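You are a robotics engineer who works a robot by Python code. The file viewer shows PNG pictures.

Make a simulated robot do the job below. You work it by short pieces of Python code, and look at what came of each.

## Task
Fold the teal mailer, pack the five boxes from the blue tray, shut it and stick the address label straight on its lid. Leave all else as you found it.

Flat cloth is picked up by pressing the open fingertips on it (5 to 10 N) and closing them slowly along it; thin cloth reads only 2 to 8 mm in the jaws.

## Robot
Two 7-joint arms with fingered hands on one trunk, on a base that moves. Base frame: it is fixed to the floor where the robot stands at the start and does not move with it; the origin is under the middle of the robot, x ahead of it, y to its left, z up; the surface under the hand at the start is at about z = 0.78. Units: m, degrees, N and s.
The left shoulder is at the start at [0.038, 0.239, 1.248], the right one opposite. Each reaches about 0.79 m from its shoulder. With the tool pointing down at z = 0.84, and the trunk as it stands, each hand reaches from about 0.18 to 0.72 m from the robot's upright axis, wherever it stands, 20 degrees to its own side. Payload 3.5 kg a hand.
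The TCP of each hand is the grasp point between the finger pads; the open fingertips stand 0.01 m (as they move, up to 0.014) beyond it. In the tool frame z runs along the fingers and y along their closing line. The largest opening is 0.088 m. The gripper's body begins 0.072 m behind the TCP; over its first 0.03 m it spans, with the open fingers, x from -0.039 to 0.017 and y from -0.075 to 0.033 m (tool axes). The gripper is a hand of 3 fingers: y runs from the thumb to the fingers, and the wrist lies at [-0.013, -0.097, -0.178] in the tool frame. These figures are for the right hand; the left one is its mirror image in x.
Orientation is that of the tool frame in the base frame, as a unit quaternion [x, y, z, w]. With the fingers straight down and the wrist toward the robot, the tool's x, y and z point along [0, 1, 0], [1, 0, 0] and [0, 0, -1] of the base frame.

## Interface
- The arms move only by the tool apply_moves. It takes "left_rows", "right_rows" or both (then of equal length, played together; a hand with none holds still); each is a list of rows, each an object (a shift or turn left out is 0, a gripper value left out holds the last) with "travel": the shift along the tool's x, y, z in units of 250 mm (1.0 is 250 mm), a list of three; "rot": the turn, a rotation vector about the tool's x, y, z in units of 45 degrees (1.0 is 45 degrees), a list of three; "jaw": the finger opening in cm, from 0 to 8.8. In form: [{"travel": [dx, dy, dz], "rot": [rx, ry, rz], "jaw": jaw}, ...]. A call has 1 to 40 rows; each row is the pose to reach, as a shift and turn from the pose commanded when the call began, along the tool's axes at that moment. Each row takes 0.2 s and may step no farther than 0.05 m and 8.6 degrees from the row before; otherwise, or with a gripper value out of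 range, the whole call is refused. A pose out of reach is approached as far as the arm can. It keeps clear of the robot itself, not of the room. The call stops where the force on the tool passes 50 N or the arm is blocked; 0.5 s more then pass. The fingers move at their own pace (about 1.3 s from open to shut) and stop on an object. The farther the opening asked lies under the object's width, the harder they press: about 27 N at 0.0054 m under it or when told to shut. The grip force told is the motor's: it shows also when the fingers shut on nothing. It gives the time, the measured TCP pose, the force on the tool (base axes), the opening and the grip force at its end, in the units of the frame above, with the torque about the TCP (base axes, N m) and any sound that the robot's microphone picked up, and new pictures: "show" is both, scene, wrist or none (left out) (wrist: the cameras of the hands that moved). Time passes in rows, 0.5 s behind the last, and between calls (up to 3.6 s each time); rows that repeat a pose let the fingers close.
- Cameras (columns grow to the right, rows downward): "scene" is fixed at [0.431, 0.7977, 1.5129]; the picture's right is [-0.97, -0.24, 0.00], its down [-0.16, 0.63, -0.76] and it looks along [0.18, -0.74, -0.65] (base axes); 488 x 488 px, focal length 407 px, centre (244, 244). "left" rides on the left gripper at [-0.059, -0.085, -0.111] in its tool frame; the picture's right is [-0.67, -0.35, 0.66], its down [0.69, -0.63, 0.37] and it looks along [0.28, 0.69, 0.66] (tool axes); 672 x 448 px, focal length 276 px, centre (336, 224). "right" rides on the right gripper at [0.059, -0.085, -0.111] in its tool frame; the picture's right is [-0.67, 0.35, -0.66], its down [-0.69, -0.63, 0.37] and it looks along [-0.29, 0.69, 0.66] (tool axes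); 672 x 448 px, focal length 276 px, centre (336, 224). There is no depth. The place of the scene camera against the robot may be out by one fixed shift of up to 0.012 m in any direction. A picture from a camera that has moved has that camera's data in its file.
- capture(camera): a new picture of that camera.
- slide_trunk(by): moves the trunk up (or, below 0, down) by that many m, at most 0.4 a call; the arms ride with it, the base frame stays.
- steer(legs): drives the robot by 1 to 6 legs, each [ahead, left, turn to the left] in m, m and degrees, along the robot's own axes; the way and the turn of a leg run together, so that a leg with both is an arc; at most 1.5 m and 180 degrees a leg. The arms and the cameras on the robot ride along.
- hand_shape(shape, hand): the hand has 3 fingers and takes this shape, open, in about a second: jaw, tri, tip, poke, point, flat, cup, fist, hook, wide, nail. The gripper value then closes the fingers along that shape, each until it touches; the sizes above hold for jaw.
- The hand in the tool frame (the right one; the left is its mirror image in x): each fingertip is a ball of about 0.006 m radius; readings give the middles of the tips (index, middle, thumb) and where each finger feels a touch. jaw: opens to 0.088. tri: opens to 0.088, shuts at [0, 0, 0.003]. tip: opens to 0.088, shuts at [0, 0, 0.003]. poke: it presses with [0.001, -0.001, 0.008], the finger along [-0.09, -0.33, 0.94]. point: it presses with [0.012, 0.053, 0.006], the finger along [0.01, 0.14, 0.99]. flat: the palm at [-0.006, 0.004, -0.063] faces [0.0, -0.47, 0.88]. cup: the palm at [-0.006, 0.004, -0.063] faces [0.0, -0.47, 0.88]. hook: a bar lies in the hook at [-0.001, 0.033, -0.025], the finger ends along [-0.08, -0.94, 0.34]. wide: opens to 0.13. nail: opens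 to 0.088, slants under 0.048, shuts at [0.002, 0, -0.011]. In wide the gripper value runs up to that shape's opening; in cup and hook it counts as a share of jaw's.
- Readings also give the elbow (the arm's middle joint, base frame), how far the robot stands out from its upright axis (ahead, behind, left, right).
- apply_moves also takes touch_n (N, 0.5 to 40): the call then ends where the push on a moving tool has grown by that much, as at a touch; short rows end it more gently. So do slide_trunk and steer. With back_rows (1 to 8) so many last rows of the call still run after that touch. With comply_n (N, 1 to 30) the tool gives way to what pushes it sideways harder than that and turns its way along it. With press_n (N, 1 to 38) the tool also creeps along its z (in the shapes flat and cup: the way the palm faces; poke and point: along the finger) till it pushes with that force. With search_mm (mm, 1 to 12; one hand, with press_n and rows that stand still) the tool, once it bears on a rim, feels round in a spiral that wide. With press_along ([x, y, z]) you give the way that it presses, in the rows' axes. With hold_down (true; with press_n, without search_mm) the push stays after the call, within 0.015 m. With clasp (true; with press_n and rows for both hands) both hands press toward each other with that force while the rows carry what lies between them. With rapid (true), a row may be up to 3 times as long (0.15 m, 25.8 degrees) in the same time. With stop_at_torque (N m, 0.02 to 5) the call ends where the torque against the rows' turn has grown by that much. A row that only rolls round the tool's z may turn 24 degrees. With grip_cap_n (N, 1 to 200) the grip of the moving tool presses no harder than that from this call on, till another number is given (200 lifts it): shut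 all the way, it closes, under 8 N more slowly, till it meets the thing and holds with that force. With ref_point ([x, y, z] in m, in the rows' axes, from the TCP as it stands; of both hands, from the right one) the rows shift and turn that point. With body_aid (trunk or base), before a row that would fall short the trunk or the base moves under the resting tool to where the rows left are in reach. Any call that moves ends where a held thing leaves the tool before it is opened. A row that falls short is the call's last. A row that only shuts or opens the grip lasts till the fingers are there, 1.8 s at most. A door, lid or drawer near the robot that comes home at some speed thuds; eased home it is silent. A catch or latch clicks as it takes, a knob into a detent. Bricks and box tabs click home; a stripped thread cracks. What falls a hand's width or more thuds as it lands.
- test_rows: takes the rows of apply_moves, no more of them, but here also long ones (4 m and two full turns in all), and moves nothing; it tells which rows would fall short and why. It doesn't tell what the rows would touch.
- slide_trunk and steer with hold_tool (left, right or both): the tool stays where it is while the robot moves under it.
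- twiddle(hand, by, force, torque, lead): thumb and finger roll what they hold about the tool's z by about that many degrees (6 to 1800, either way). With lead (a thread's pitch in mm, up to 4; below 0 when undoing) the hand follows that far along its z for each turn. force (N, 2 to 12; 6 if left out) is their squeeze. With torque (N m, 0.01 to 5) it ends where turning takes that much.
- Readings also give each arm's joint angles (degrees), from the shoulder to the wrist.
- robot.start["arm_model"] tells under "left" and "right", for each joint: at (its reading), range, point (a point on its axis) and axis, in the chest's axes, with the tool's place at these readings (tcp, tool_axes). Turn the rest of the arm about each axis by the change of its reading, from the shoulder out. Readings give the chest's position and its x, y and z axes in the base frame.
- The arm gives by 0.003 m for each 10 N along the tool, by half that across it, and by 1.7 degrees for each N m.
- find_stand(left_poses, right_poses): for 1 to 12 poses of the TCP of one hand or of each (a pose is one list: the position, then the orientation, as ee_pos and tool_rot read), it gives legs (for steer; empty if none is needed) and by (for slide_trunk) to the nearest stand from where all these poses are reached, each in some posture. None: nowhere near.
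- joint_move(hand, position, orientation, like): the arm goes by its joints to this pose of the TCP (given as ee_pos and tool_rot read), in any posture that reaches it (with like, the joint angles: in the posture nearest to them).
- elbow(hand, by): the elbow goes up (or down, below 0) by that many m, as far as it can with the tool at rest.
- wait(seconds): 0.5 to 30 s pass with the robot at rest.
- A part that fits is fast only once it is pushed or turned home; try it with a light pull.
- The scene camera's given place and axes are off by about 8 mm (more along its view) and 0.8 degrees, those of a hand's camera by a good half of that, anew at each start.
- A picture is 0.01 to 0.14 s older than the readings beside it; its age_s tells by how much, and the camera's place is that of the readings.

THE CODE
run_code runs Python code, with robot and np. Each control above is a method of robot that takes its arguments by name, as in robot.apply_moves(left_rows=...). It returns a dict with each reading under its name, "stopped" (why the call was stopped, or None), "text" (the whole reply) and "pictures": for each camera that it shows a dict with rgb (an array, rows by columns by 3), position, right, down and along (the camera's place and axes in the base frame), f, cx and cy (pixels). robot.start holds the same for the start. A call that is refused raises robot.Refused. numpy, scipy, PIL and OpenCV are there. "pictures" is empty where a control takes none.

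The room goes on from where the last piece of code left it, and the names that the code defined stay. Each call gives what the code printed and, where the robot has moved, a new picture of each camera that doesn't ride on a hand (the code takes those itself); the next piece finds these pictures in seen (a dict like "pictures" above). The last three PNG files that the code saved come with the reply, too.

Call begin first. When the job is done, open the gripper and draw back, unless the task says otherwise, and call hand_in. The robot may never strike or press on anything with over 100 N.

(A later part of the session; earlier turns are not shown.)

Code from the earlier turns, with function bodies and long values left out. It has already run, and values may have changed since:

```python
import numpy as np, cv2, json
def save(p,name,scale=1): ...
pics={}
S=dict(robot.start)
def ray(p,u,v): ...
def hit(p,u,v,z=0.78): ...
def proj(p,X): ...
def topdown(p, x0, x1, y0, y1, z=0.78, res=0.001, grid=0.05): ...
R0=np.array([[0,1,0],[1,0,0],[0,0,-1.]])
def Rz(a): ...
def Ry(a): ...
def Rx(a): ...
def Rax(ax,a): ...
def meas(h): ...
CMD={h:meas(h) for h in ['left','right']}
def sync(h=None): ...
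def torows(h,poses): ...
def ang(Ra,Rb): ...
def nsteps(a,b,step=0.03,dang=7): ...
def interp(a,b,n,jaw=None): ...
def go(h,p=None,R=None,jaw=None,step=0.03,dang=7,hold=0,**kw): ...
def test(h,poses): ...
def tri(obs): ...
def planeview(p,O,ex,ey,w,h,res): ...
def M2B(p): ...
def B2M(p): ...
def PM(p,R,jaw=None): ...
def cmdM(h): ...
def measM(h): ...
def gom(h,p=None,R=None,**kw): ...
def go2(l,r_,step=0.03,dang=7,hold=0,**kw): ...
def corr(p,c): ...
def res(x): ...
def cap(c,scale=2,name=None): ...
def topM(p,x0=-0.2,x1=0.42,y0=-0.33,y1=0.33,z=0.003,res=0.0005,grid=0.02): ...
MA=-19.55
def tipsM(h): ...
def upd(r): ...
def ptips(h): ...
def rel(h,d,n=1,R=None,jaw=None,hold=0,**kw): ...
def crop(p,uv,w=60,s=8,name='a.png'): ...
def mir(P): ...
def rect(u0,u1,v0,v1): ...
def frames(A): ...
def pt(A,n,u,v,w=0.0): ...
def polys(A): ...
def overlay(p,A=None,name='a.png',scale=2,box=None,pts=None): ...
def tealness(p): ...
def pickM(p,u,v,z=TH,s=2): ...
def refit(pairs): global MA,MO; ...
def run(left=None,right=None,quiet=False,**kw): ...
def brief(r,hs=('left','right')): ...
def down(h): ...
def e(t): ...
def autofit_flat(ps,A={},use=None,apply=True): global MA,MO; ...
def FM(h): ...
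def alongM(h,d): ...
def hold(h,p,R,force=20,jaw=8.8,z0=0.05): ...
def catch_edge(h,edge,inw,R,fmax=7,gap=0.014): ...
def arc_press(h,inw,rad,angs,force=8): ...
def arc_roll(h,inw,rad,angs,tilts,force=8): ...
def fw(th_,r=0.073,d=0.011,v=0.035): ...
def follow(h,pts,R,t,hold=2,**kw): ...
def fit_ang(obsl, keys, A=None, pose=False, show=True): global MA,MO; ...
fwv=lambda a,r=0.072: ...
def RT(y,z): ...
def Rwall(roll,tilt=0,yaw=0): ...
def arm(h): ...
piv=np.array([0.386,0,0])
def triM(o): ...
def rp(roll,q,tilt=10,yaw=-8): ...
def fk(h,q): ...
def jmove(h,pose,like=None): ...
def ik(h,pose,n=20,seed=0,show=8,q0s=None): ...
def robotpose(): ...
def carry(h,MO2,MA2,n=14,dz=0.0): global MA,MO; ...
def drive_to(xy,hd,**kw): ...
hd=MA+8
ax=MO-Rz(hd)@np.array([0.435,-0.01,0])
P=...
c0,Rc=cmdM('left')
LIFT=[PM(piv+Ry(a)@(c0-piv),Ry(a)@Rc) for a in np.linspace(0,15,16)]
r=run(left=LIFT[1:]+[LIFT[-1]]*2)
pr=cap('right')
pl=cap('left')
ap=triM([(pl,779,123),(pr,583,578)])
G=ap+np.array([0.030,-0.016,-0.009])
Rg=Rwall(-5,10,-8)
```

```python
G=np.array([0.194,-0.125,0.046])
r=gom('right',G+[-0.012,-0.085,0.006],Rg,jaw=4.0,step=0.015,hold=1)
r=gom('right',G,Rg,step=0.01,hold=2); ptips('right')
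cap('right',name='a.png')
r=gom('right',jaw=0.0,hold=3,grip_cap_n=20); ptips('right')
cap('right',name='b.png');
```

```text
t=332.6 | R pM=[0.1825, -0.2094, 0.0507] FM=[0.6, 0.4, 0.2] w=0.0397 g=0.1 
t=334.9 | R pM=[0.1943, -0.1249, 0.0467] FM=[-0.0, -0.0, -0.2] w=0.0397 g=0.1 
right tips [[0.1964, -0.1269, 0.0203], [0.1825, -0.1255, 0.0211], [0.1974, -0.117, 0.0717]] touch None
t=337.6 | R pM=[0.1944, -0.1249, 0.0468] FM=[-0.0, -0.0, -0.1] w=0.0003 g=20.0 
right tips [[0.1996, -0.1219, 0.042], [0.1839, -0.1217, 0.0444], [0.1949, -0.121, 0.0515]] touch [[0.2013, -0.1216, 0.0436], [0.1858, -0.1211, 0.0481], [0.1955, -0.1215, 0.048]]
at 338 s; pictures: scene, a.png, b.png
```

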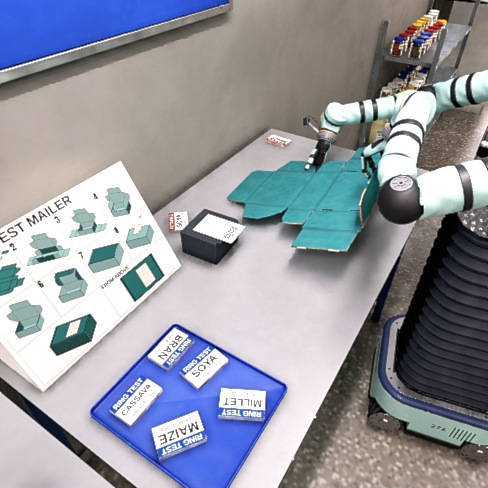

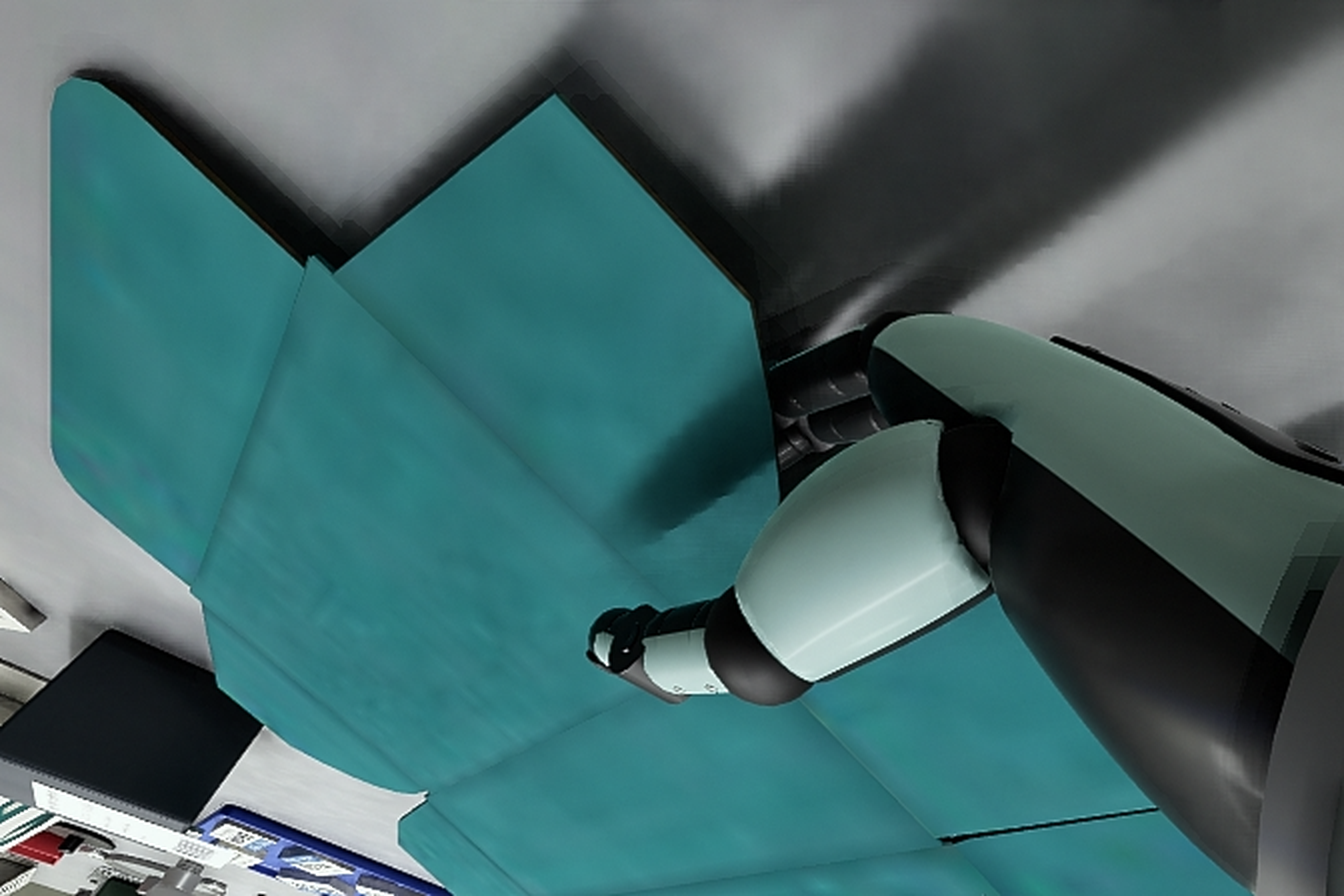

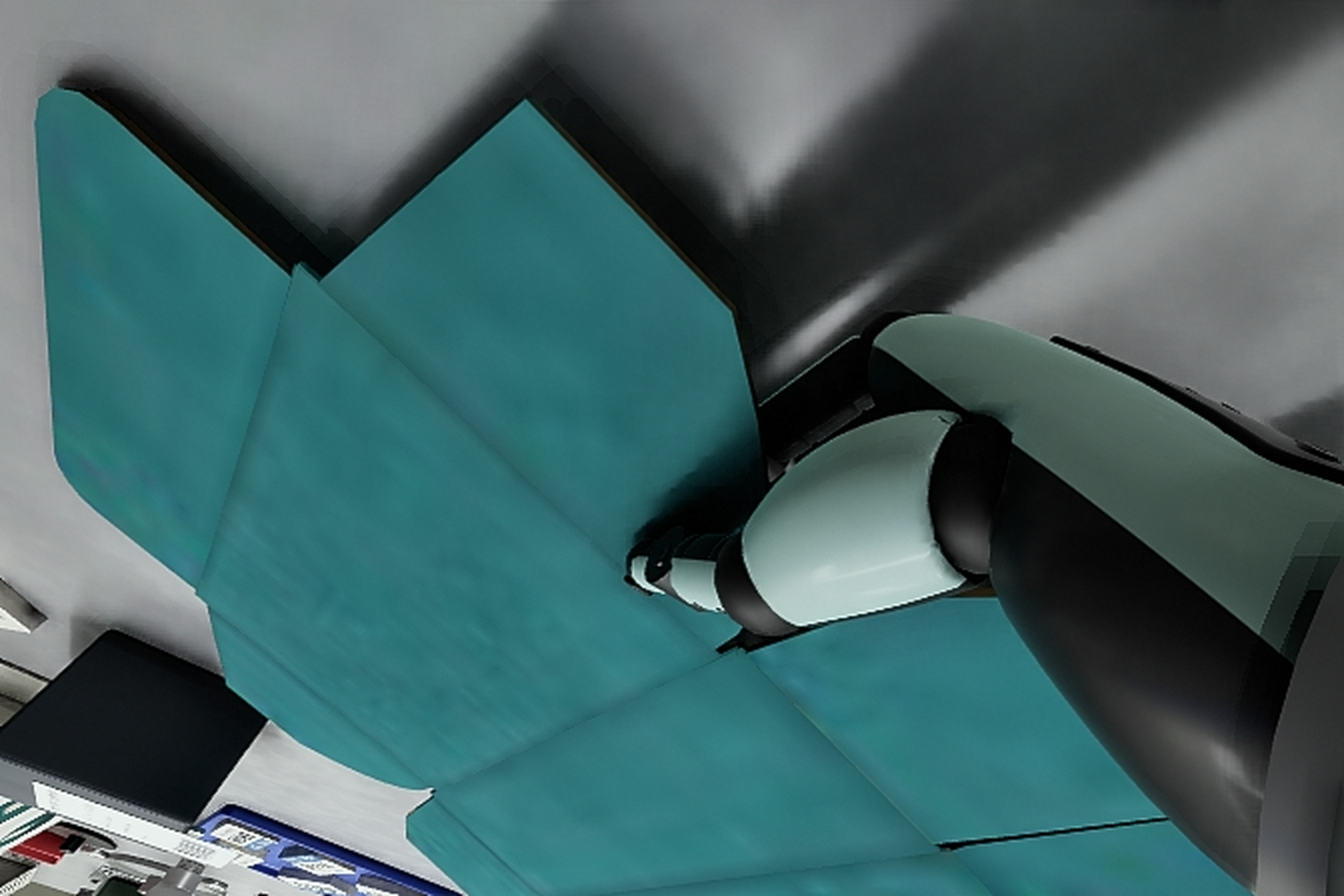

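```python
cl,Rl=cmdM('left'); cr,Rr=cmdM('right')
A_=np.linspace(0,-24,21)[1:]
L=[PM(cr+Ry(a)@(cl-cr),Ry(a)@Rl) for a in A_]; Rr_=[PM(cr,Ry(a*0.75)@Rr) for a in A_]
test('left',[L[9],L[-1]])
r=run(left=L+[L[-1]]*2,right=Rr_); ptips('left'); ptips('right')
r=gom('left',jaw=4.0,hold=4)
r=rel('left',(0,0,0.07),n=4,R=R0); arm('left')
cap('right');cap('left');
```

```text
every row is in reach
left fingertips at the last pose, as now bent (base frame): [[0.269, -0.201, 0.842], [0.273, -0.185, 0.842], [0.262, -0.194, 0.841]]
t=342.5 | L pM=[-0.0768, 0.0301, 0.0637] FM=[0.4, -0.1, 0.2] w=0.0000 g=26.6 | R pM=[0.1944, -0.1253, 0.047] FM=[-0.8, 0.1, 0.1] w=0.0003 g=19.9 
left tips [[-0.0751, 0.025, 0.0615], [-0.074, 0.0397, 0.0616], [-0.0849, 0.0309, 0.0602]] touch [[-0.078, 0.0255, 0.0595], [-0.0775, 0.0404, 0.0605], [-0.0807, 0.0306, 0.0609]]
right tips [[0.2008, -0.1223, 0.0441], [0.1855, -0.1224, 0.0409], [0.1934, -0.1214, 0.0516]] touch [[0.1998, -0.1222, 0.0465], [0.1858, -0.1225, 0.0449], [0.1947, -0.1216, 0.0497]]
t=344.8 | L pM=[-0.077, 0.0302, 0.0633] FM=[-0.0, 0.1, -0.1] w=0.0404 g=0.0 
t=346.0 | L pM=[-0.0775, 0.0297, 0.1343] FM=[0.4, 0.2, -0.1] w=0.0405 g=0.1 
left joints [54.8, 31.9, -62.2, 134.8, 76.5, -139.2, 135.0] elbow [-0.181  0.318  0.226] wrist [-0.175  0.043  0.312]
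at 346 s; pictures: scene, right.png, left.png
```

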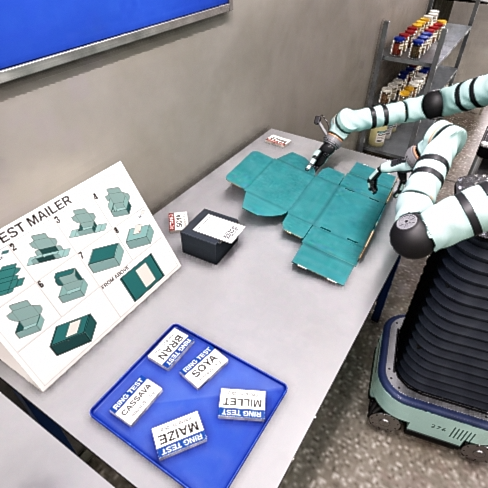

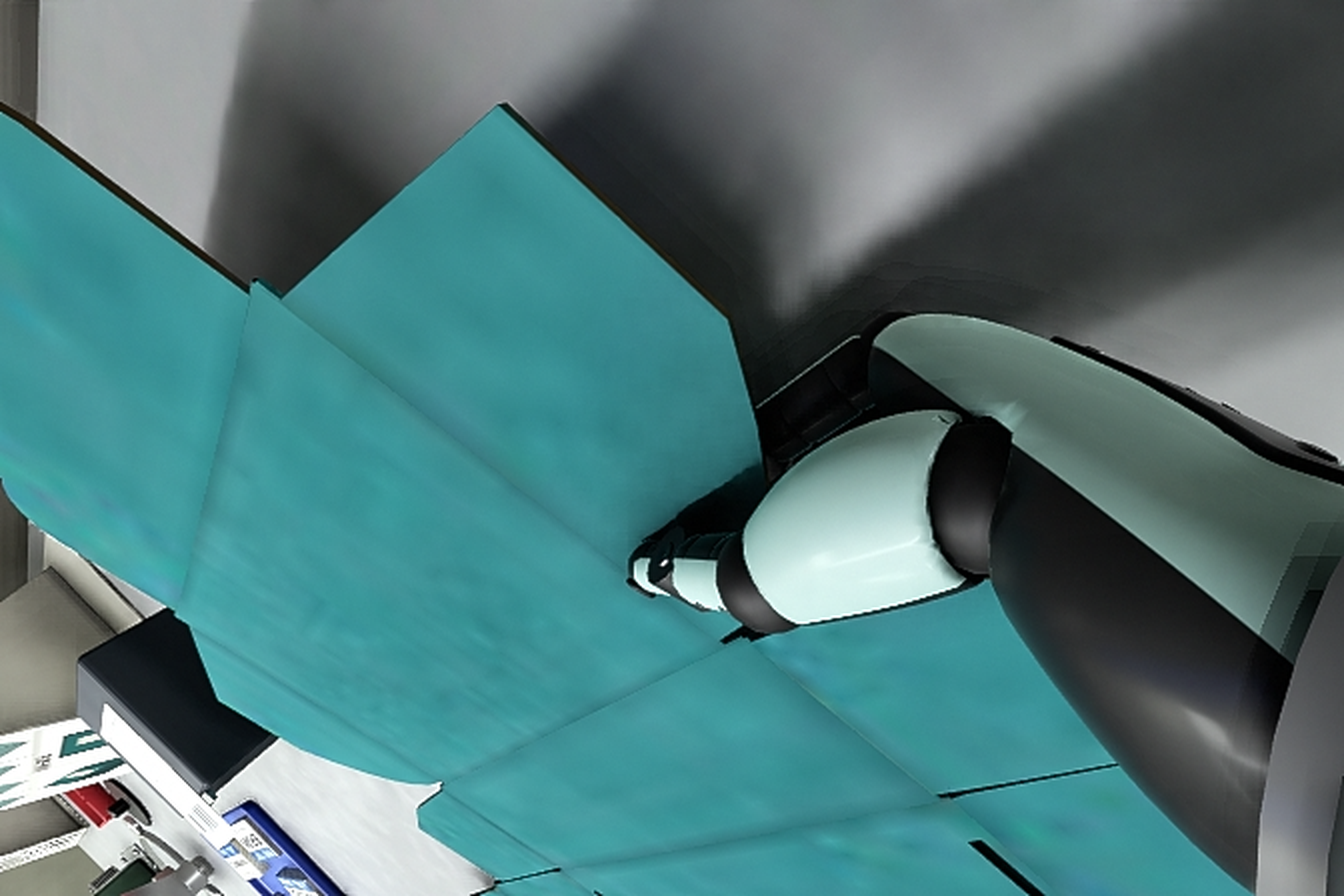

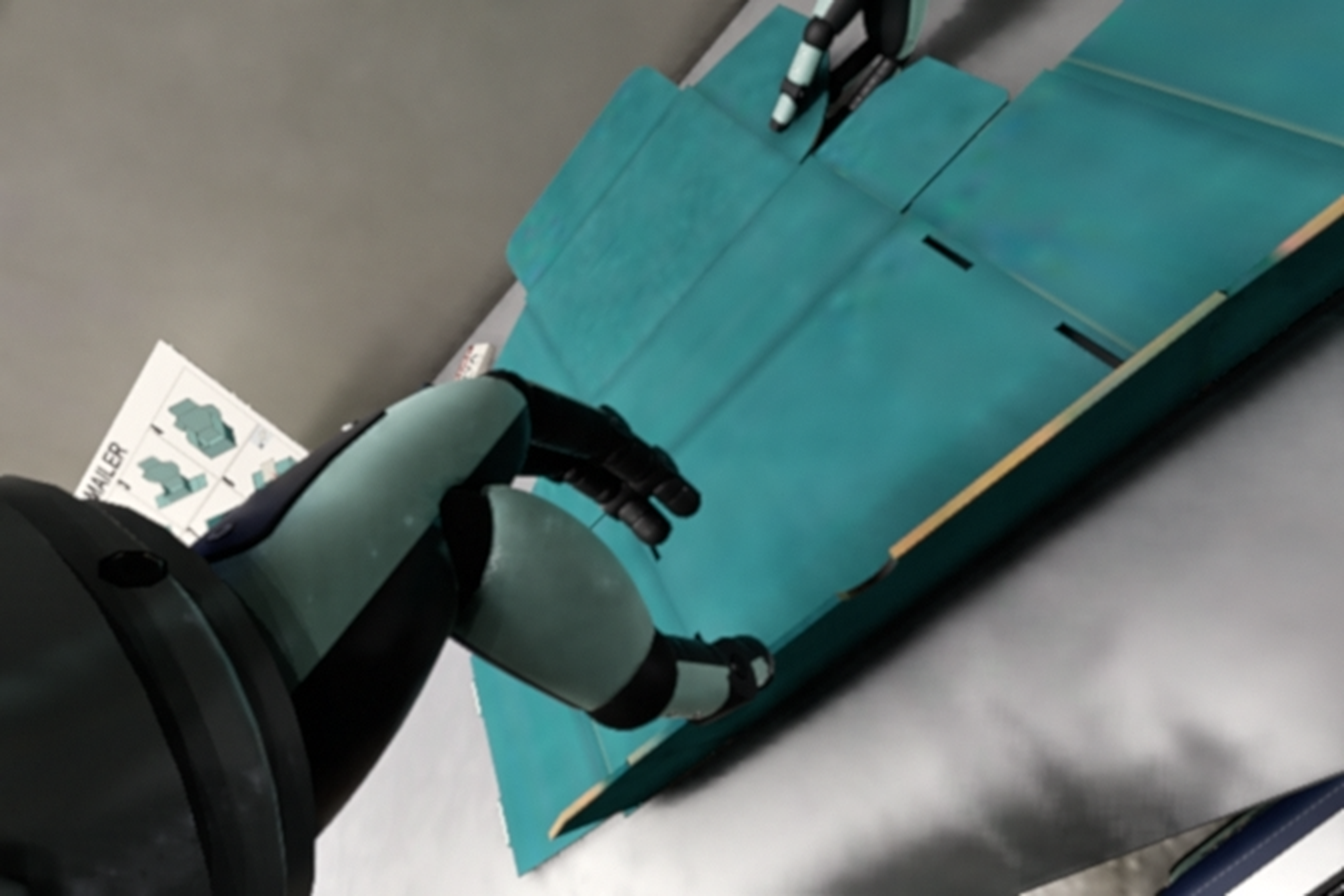

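```python
RH=Rz(-90)@R0
r=gom('left',(-0.005,0.0,0.13),RH,jaw=8.8,hold=1); arm('left')
r=gom('left',(-0.005,-0.005,0.034),step=0.015,hold=1); ptips('left')
cr,Rr=cmdM('right')
r=go2(((-0.005,-0.005,0.017),RH),(cr+[-0.008,0,0],Ry(-8)@Rr),step=0.003,dang=2,hold=2); ptips('left')
r=rel('left',(0,0,-0.01),n=5,touch_n=4)
r=run(left=[CMD['left']]*8,press_n=22,hold_down=True,press_along=down('left')); ptips('left'); brief(r)
overlay(cap('right',0),{'F':91,'B':23},name='b.png');overlay(cap('left',0),{'F':91,'B':23},name='a.png')
```

```text
t=349.0 | L pM=[-0.0024, 0.0013, 0.1294] FM=[0.2, 0.4, 0.8] w=0.0865 g=0.1 
left joints [62.6, 36.3, -54.2, 99.4, 108.4, -79.3, -10.0] elbow [-0.158  0.332  0.277] wrist [0.011 0.099 0.307]
t=350.7 | L pM=[-0.0056, -0.0048, 0.0339] FM=[-0.5, -0.8, -0.3] w=0.0865 g=0.0 
left tips [[-0.0106, -0.0536, 0.0321], [0.0037, -0.055, 0.03], [-0.0051, 0.0458, 0.0332]] touch None
t=352.5 | L pM=[-0.0057, -0.0073, 0.0183] FM=[-1.7, 1.0, 3.9] w=0.0861 g=0.0 | R pM=[0.1869, -0.1261, 0.0467] FM=[1.3, -0.4, 0.3] w=0.0003 g=19.8 
left tips [[-0.0107, -0.0561, 0.0168], [0.0036, -0.0576, 0.0147], [-0.0062, 0.0432, 0.0171]] touch [None, [0.0065, -0.06, 0.01], None]
t=354.0 STOP: stopped in row 5 (left hand): the force on the tool changed by as much as was asked; the commanded pose now lies on the row's line, as far along as th | L pM=[-0.0048, -0.0048, 0.0159] FM=[-1.1, 0.0, 4.0] w=0.0861 g=0.1 
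t=356.1 | L pM=[-0.0037, -0.0054, 0.0102] FM=[-0.3, 2.9, 17.4] w=0.0808 g=0.1 left_still pressing with: 22
left tips [[-0.0082, -0.0543, 0.01], [0.005, -0.055, 0.0083], [-0.0048, 0.0451, 0.0075]] touch [None, [0.0031, -0.0587, 0.0026], [-0.0047, 0.0452, 0.0018]]
t=356.1 | L pM=[-0.0037, -0.0054, 0.0102] FM=[-0.3, 2.9, 17.4] w=0.0808 g=0.1 | R pM=[0.1861, -0.1257, 0.0449] FM=[-1.1, -0.6, 0.1] w=0.0003 g=20.1 left_still pressing with: 22
at 358 s; pictures: scene, b.png, a.png
```

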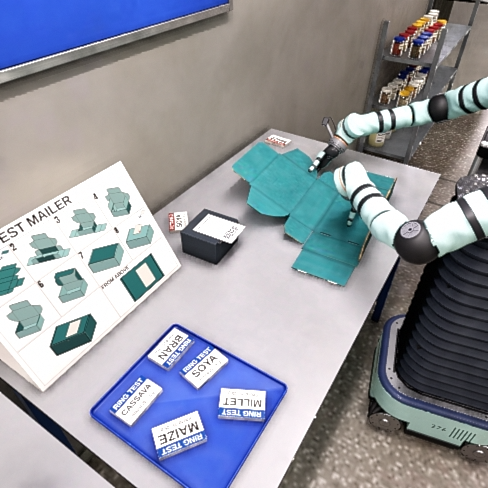

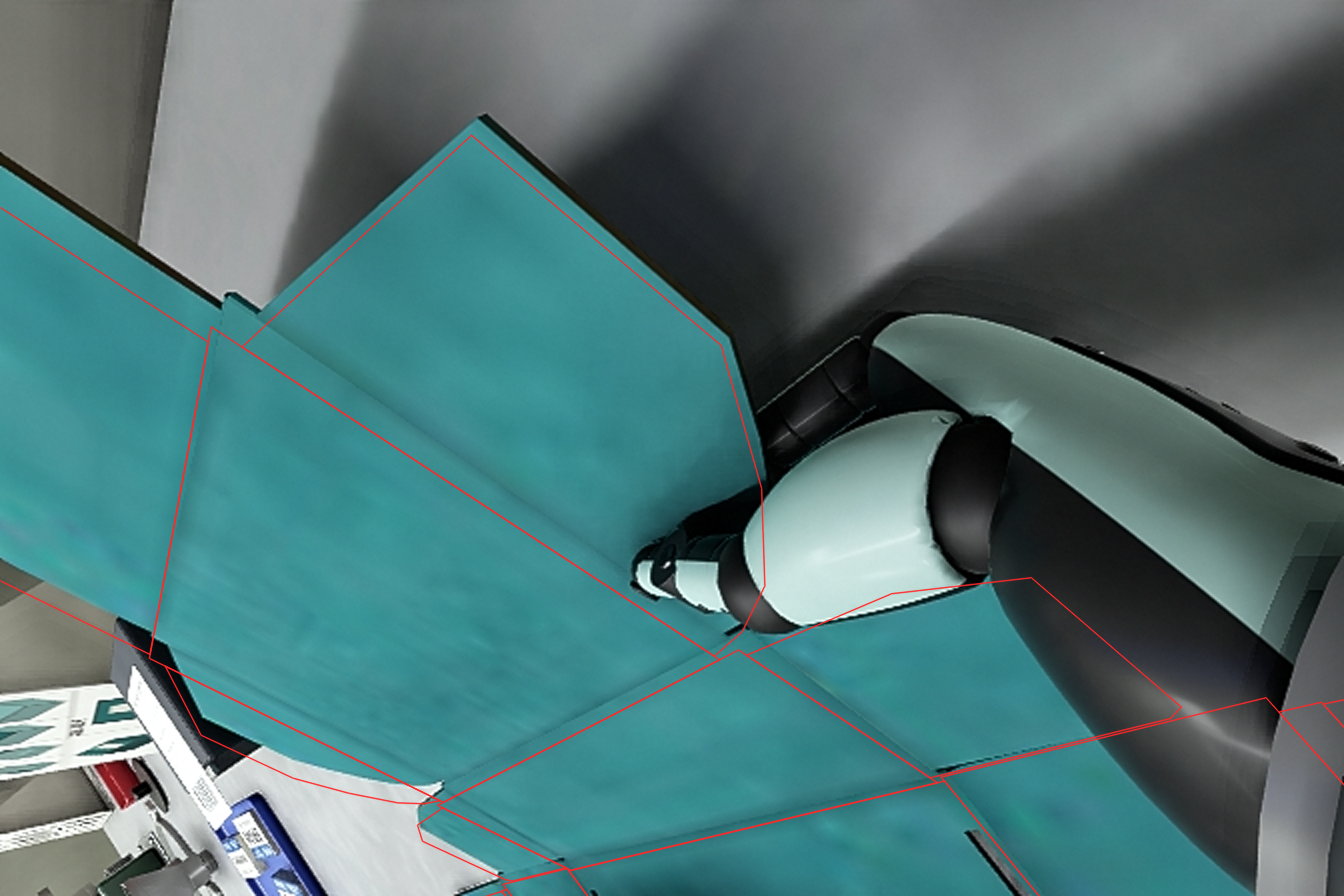

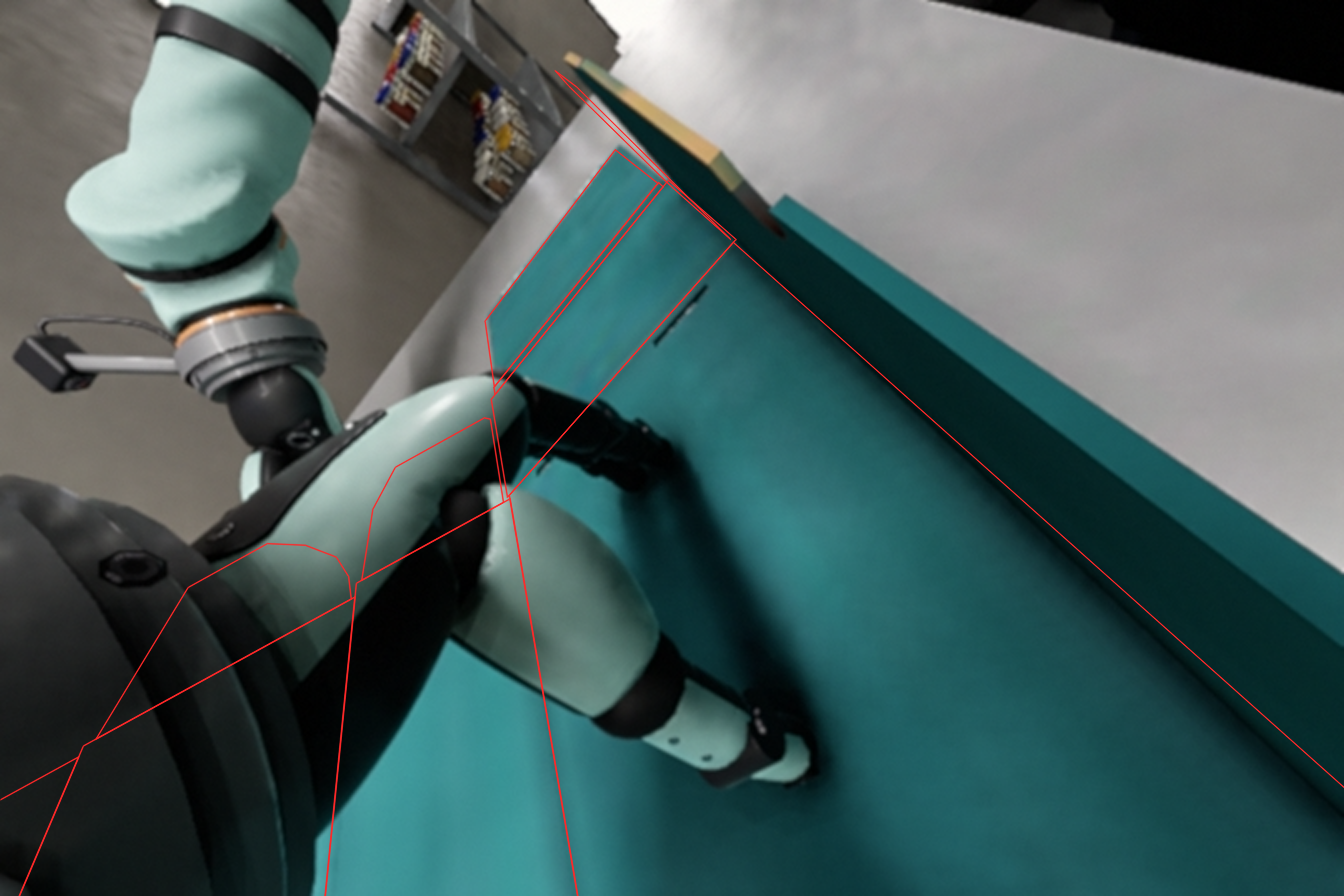

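```python
HB=np.array([0.0775,0,0.0015])
def backarc(a0,a1,roll_gain=1.0,n=None):
    cr,Rr=cmdM('right'); n=n or int(abs(a1-a0)/3)+1
    L=[PM(HB+Ry(-d)@(cr-HB),Ry(-d*roll_gain)@Rr) for d in np.linspace(0,a1-a0,n+1)[1:]]
    r=run(right=L+[L[-1]]*2); q=measM('right')[0]-HB
    print('   angle',round(np.degrees(np.arctan2(q[2],q[0])),1),'rad',round(np.hypot(q[0],q[2]),4),'T',np.round(Rz(MA).T@np.array(S['right_ft_torque']),2)); return r
for a0,a1 in ((22,40),(40,60),(60,85)):
    r=backarc(a0,a1,0.95)
    if r['stopped'] or np.linalg.norm(FM('right'))>12: break
arm('right')
overlay(cap('right',0),{'F':91,'B':85},name='b.png');overlay(cap('left',0),{'F':91,'B':85},name='a.png')
```

```text
t=361.7 | R pM=[0.1655, -0.1256, 0.078] FM=[-1.6, 0.3, -5.3] w=0.0003 g=20.8 left_still pressing with: 22
   angle 41.0 rad 0.1166 T [-0.03 -0.09  0.02]
t=364.1 | R pM=[0.1352, -0.1244, 0.1026] FM=[0.8, 1.4, -3.6] w=0.0003 g=20.2 left_still pressing with: 22
   angle 60.3 rad 0.1164 T [-0.   -0.02  0.01]
t=366.5 | R pM=[0.0858, -0.1252, 0.118] FM=[1.8, 3.5, -3.6] w=0.0003 g=20.0 left_still pressing with: 22
   angle 85.9 rad 0.1168 T [-0.03 -0.03  0.  ]
right joints [13.9, 42.1, -32.6, 101.5, 46.0, 5.6, 92.4] elbow [-0.264 -0.461  0.16 ] wrist [-0.045 -0.28   0.104]
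at 368 s; pictures: scene, b.png, a.png
```

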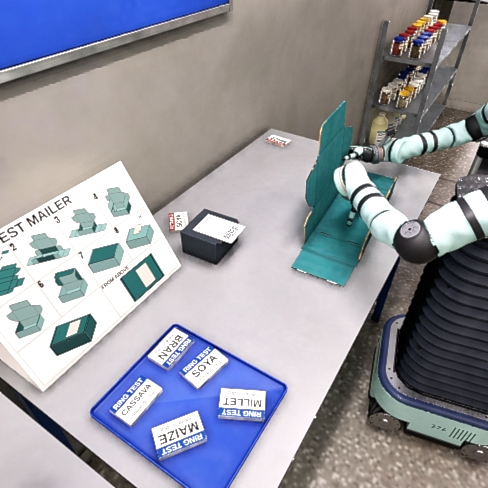

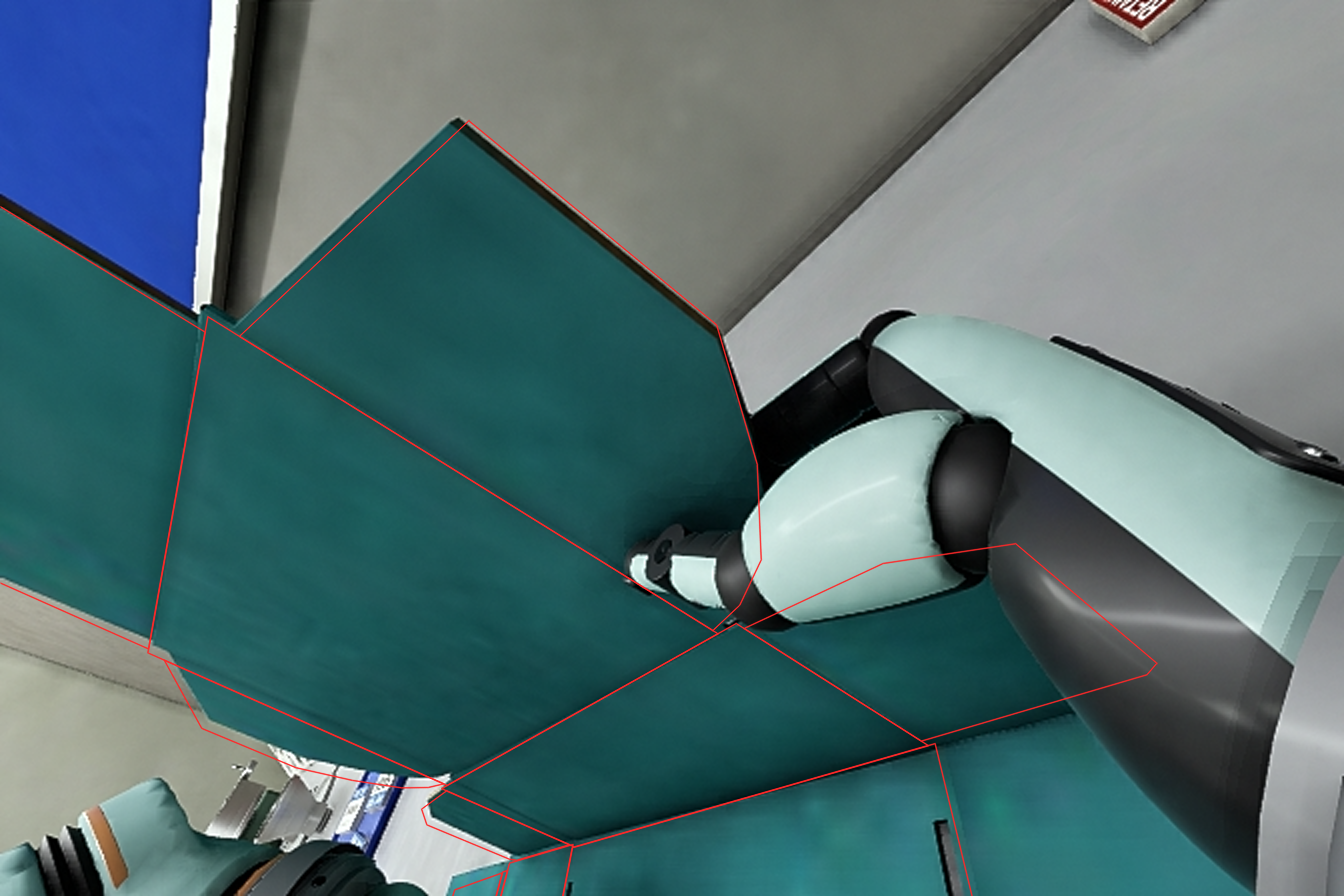

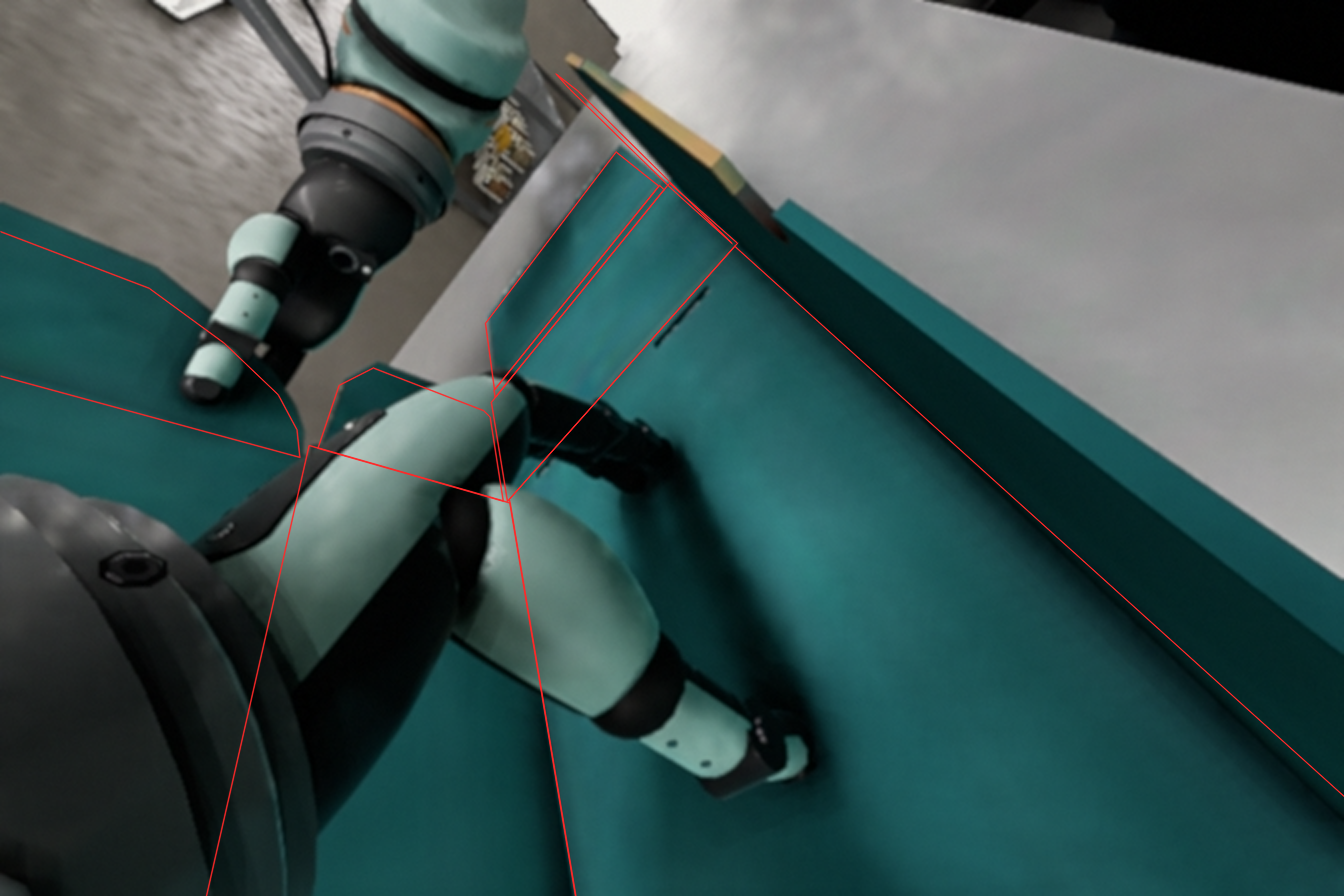

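```python
backarc(85,64,0.6)
r=rel('left',(0,0,0.03),n=3,quiet=True)
r=gom('left',(-0.01,0.03,0.12),RH,quiet=True)
r=gom('left',(-0.02,0.24,0.13),Rz(-10)@R0); arm('left')
hold('left',(0.0,0.232),R0,force=24)
overlay(cap('right',0),{'F':91,'B':64},name='b.png');overlay(cap('left',0),{'F':91,'B':64},name='a.png')
```

```text
t=372.2 | R pM=[0.1298, -0.1252, 0.1064] FM=[-1.8, 0.3, -5.2] w=0.0003 g=20.5 left_still pressing with: 22
   angle 63.5 rad 0.1172 T [-0.03 -0.02 -0.01]
t=378.2 | L pM=[-0.0178, 0.2402, 0.128] FM=[0.8, -0.3, -0.1] w=0.0844 g=0.0 
left joints [37.6, 72.6, -40.7, 127.5, 67.7, -74.1, 67.7] elbow [-0.314  0.473  0.316] wrist [-0.111  0.269  0.306]
t=381.9 STOP: stopped in row 6 (left hand): the force on the tool changed by as much as was asked; the commanded pose now lies on the row's line, as far along as th | L pM=[0.0001, 0.2319, 0.0118] FM=[-0.3, 0.2, -0.4] w=0.0844 g=0.0 
t=383.9 | L pM=[0.0006, 0.2312, 0.0105] FM=[-4.2, 0.4, 19.5] w=0.0847 g=0.1 left_still pressing with: 24
left tips [[0.0494, 0.2261, 0.0105], [0.0498, 0.2404, 0.0098], [-0.0523, 0.2317, 0.0107]] touch [None, [0.0529, 0.2382, 0.0025], None]
at 384 s; pictures: scene, b.png, a.png
```

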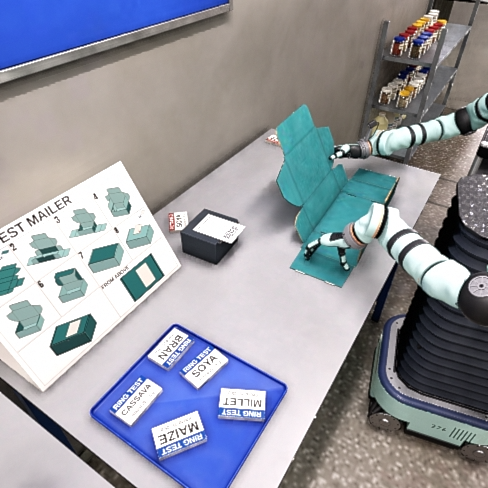

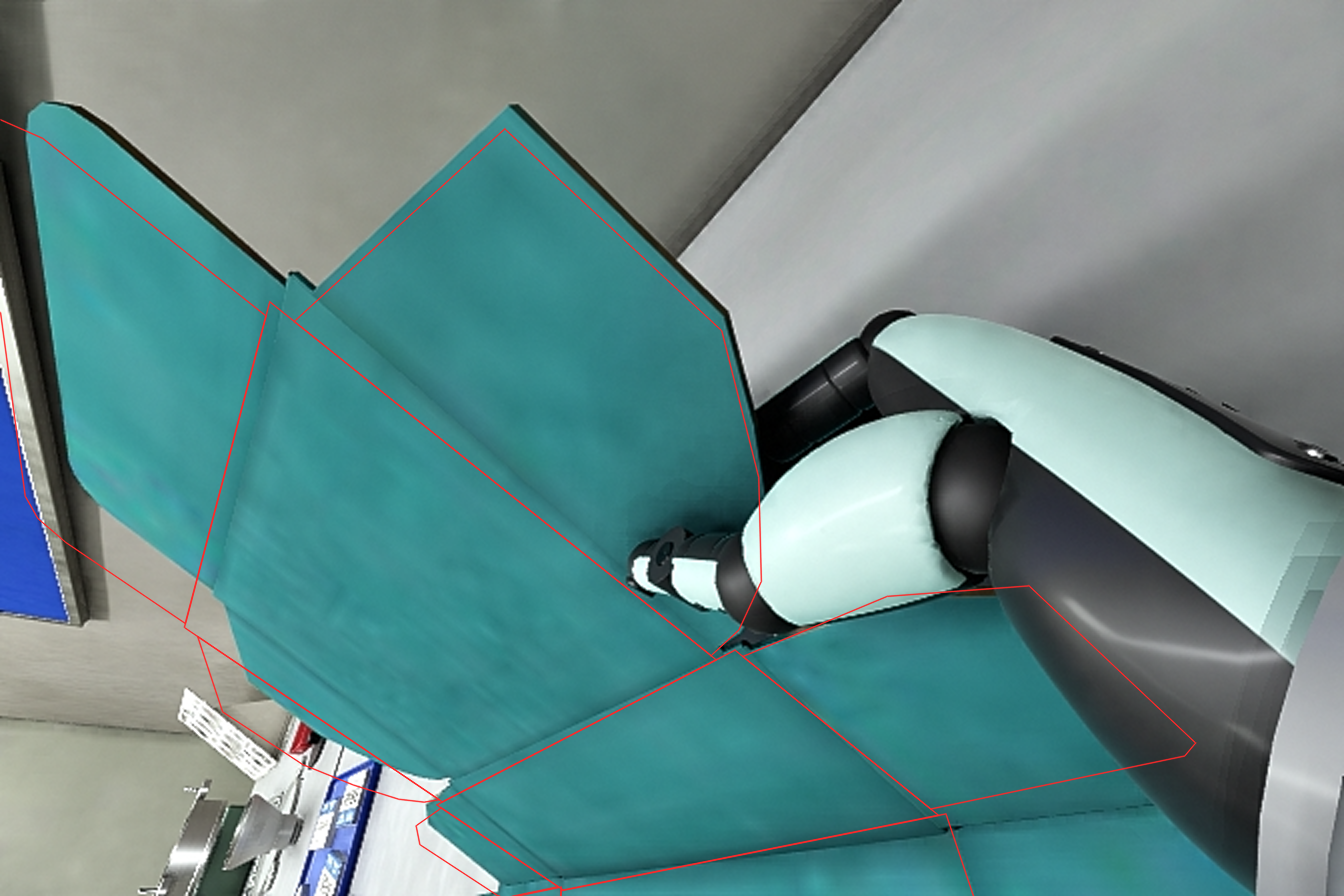

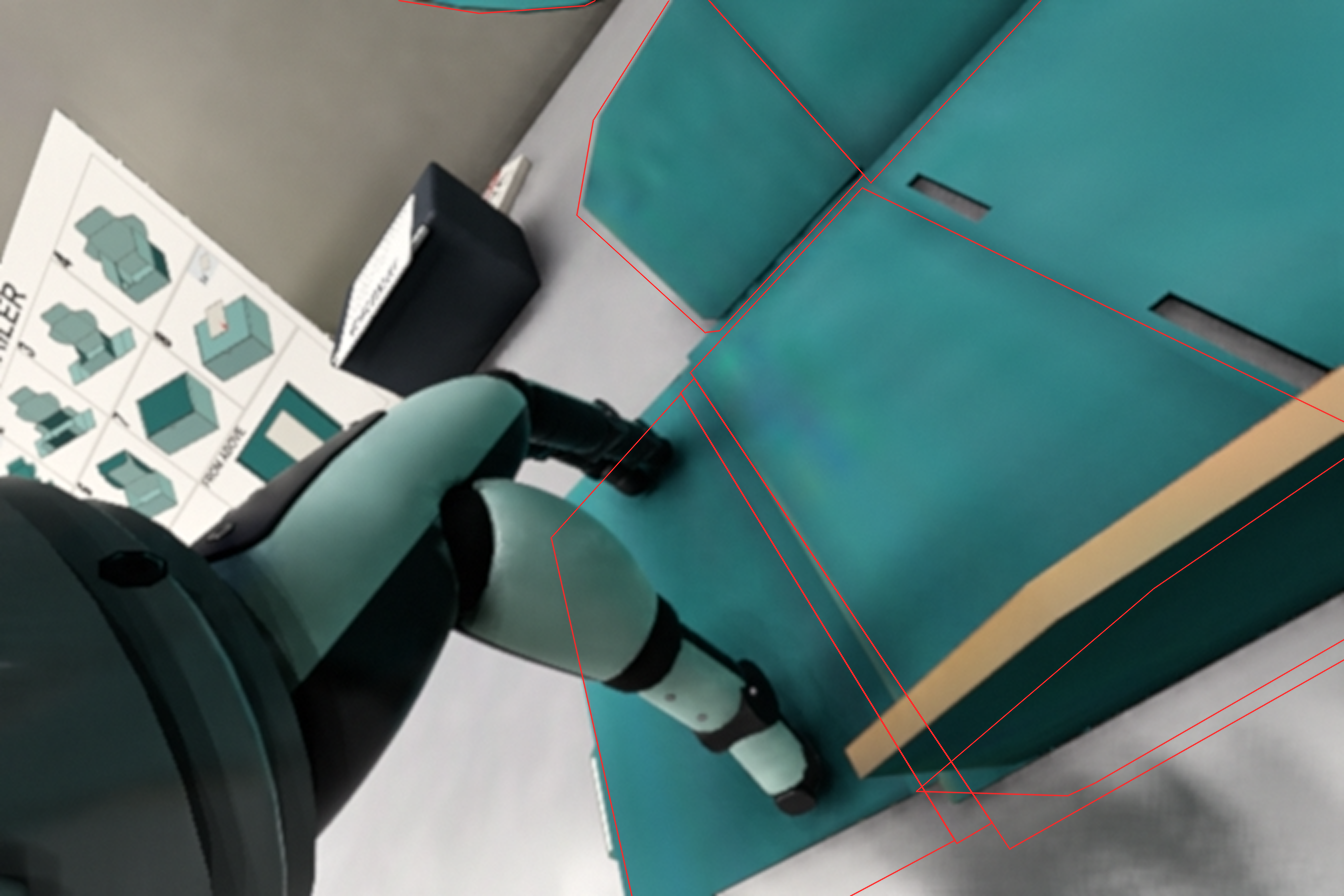

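```python
pl,pr=pics['left'],pics['right']
fit_ang([(pl,'base',.0405,.1115,0,950,196),(pl,'SL',.0775,.2005,0,688,358),(pl,'SL',-.0775,.2005,0,955,800),(pl,'IL',.0705,.288,0,566,497),(pr,'base',.076,-.115,0,950,829),(pr,'base',.076,.115,0,557,880)],[],pose=True)
cr,Rr=cmdM('right'); print(cr)
def backpose(a,rad,roll):
    return PM((HB[0]+rad*np.cos(np.radians(a)),cr[1],HB[2]+rad*np.sin(np.radians(a))),Ry(-roll)@Rr)
q=cr-HB; a0=np.degrees(np.arctan2(q[2],q[0])); print(a0,np.hypot(q[0],q[2]))
def gob(a,rad,roll,hold=2):
    b=backpose(a,rad,roll); c=cmdM('right')[0]-HB; a0=np.degrees(np.arctan2(c[2],c[0])); r0=np.hypot(c[0],c[2]); n=int(abs(a-a0)/3)+1
    Ls=interp(CMD['right'],b,n); L=[(backpose(a0+(a-a0)*s,r0+(rad-r0)*s,0)[0],x[1]) for s,x in zip(np.arange(1,n+1)/n,Ls)]
    r=run(right=L+[L[-1]]*hold); q=measM('right')[0]-HB
    print('   angle',round(np.degrees(np.arctan2(q[2],q[0])),1),'rad',round(np.hypot(q[0],q[2]),4),'T',np.round(Rz(MA).T@np.array(S['right_ft_torque']),2)); return r
gob(80,0.1145,10); gob(95,0.1145,16); arm('right')
overlay(cap('right',0),{'F':91,'B':95},name='b.png');overlay(cap('left',0),{'F':91,'B':95},name='a.png')
```

```text
{} [ 0.7 -0.2 -2.5] res [-1.0, -0.3, 0.3, -2.6, 0.7, -1.1, -7.5, 6.4, 2.2, 0.9, 5.1, -1.9]
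[ 0.13275723 -0.11916599  0.10751729]
62.47103991193815 0.11955345284801429
t=386.1 | R pM=[0.0971, -0.1224, 0.1179] FM=[2.1, -3.0, 4.6] w=0.0003 g=20.4 left_still pressing with: 24
   angle 80.4 rad 0.118 T [0.02 0.04 0.  ]
t=388.1 | R pM=[0.068, -0.1213, 0.1194] FM=[1.7, -3.3, 5.9] w=0.0003 g=20.5 left_still pressing with: 24
   angle 94.6 rad 0.1183 T [ 0.01 -0.01 -0.04]
right joints [10.4, 41.0, -31.9, 103.7, 43.4, 8.2, 88.3] elbow [-0.263 -0.468  0.153] wrist [-0.055 -0.282  0.098]
at 389 s; pictures: scene, b.png, a.png
```

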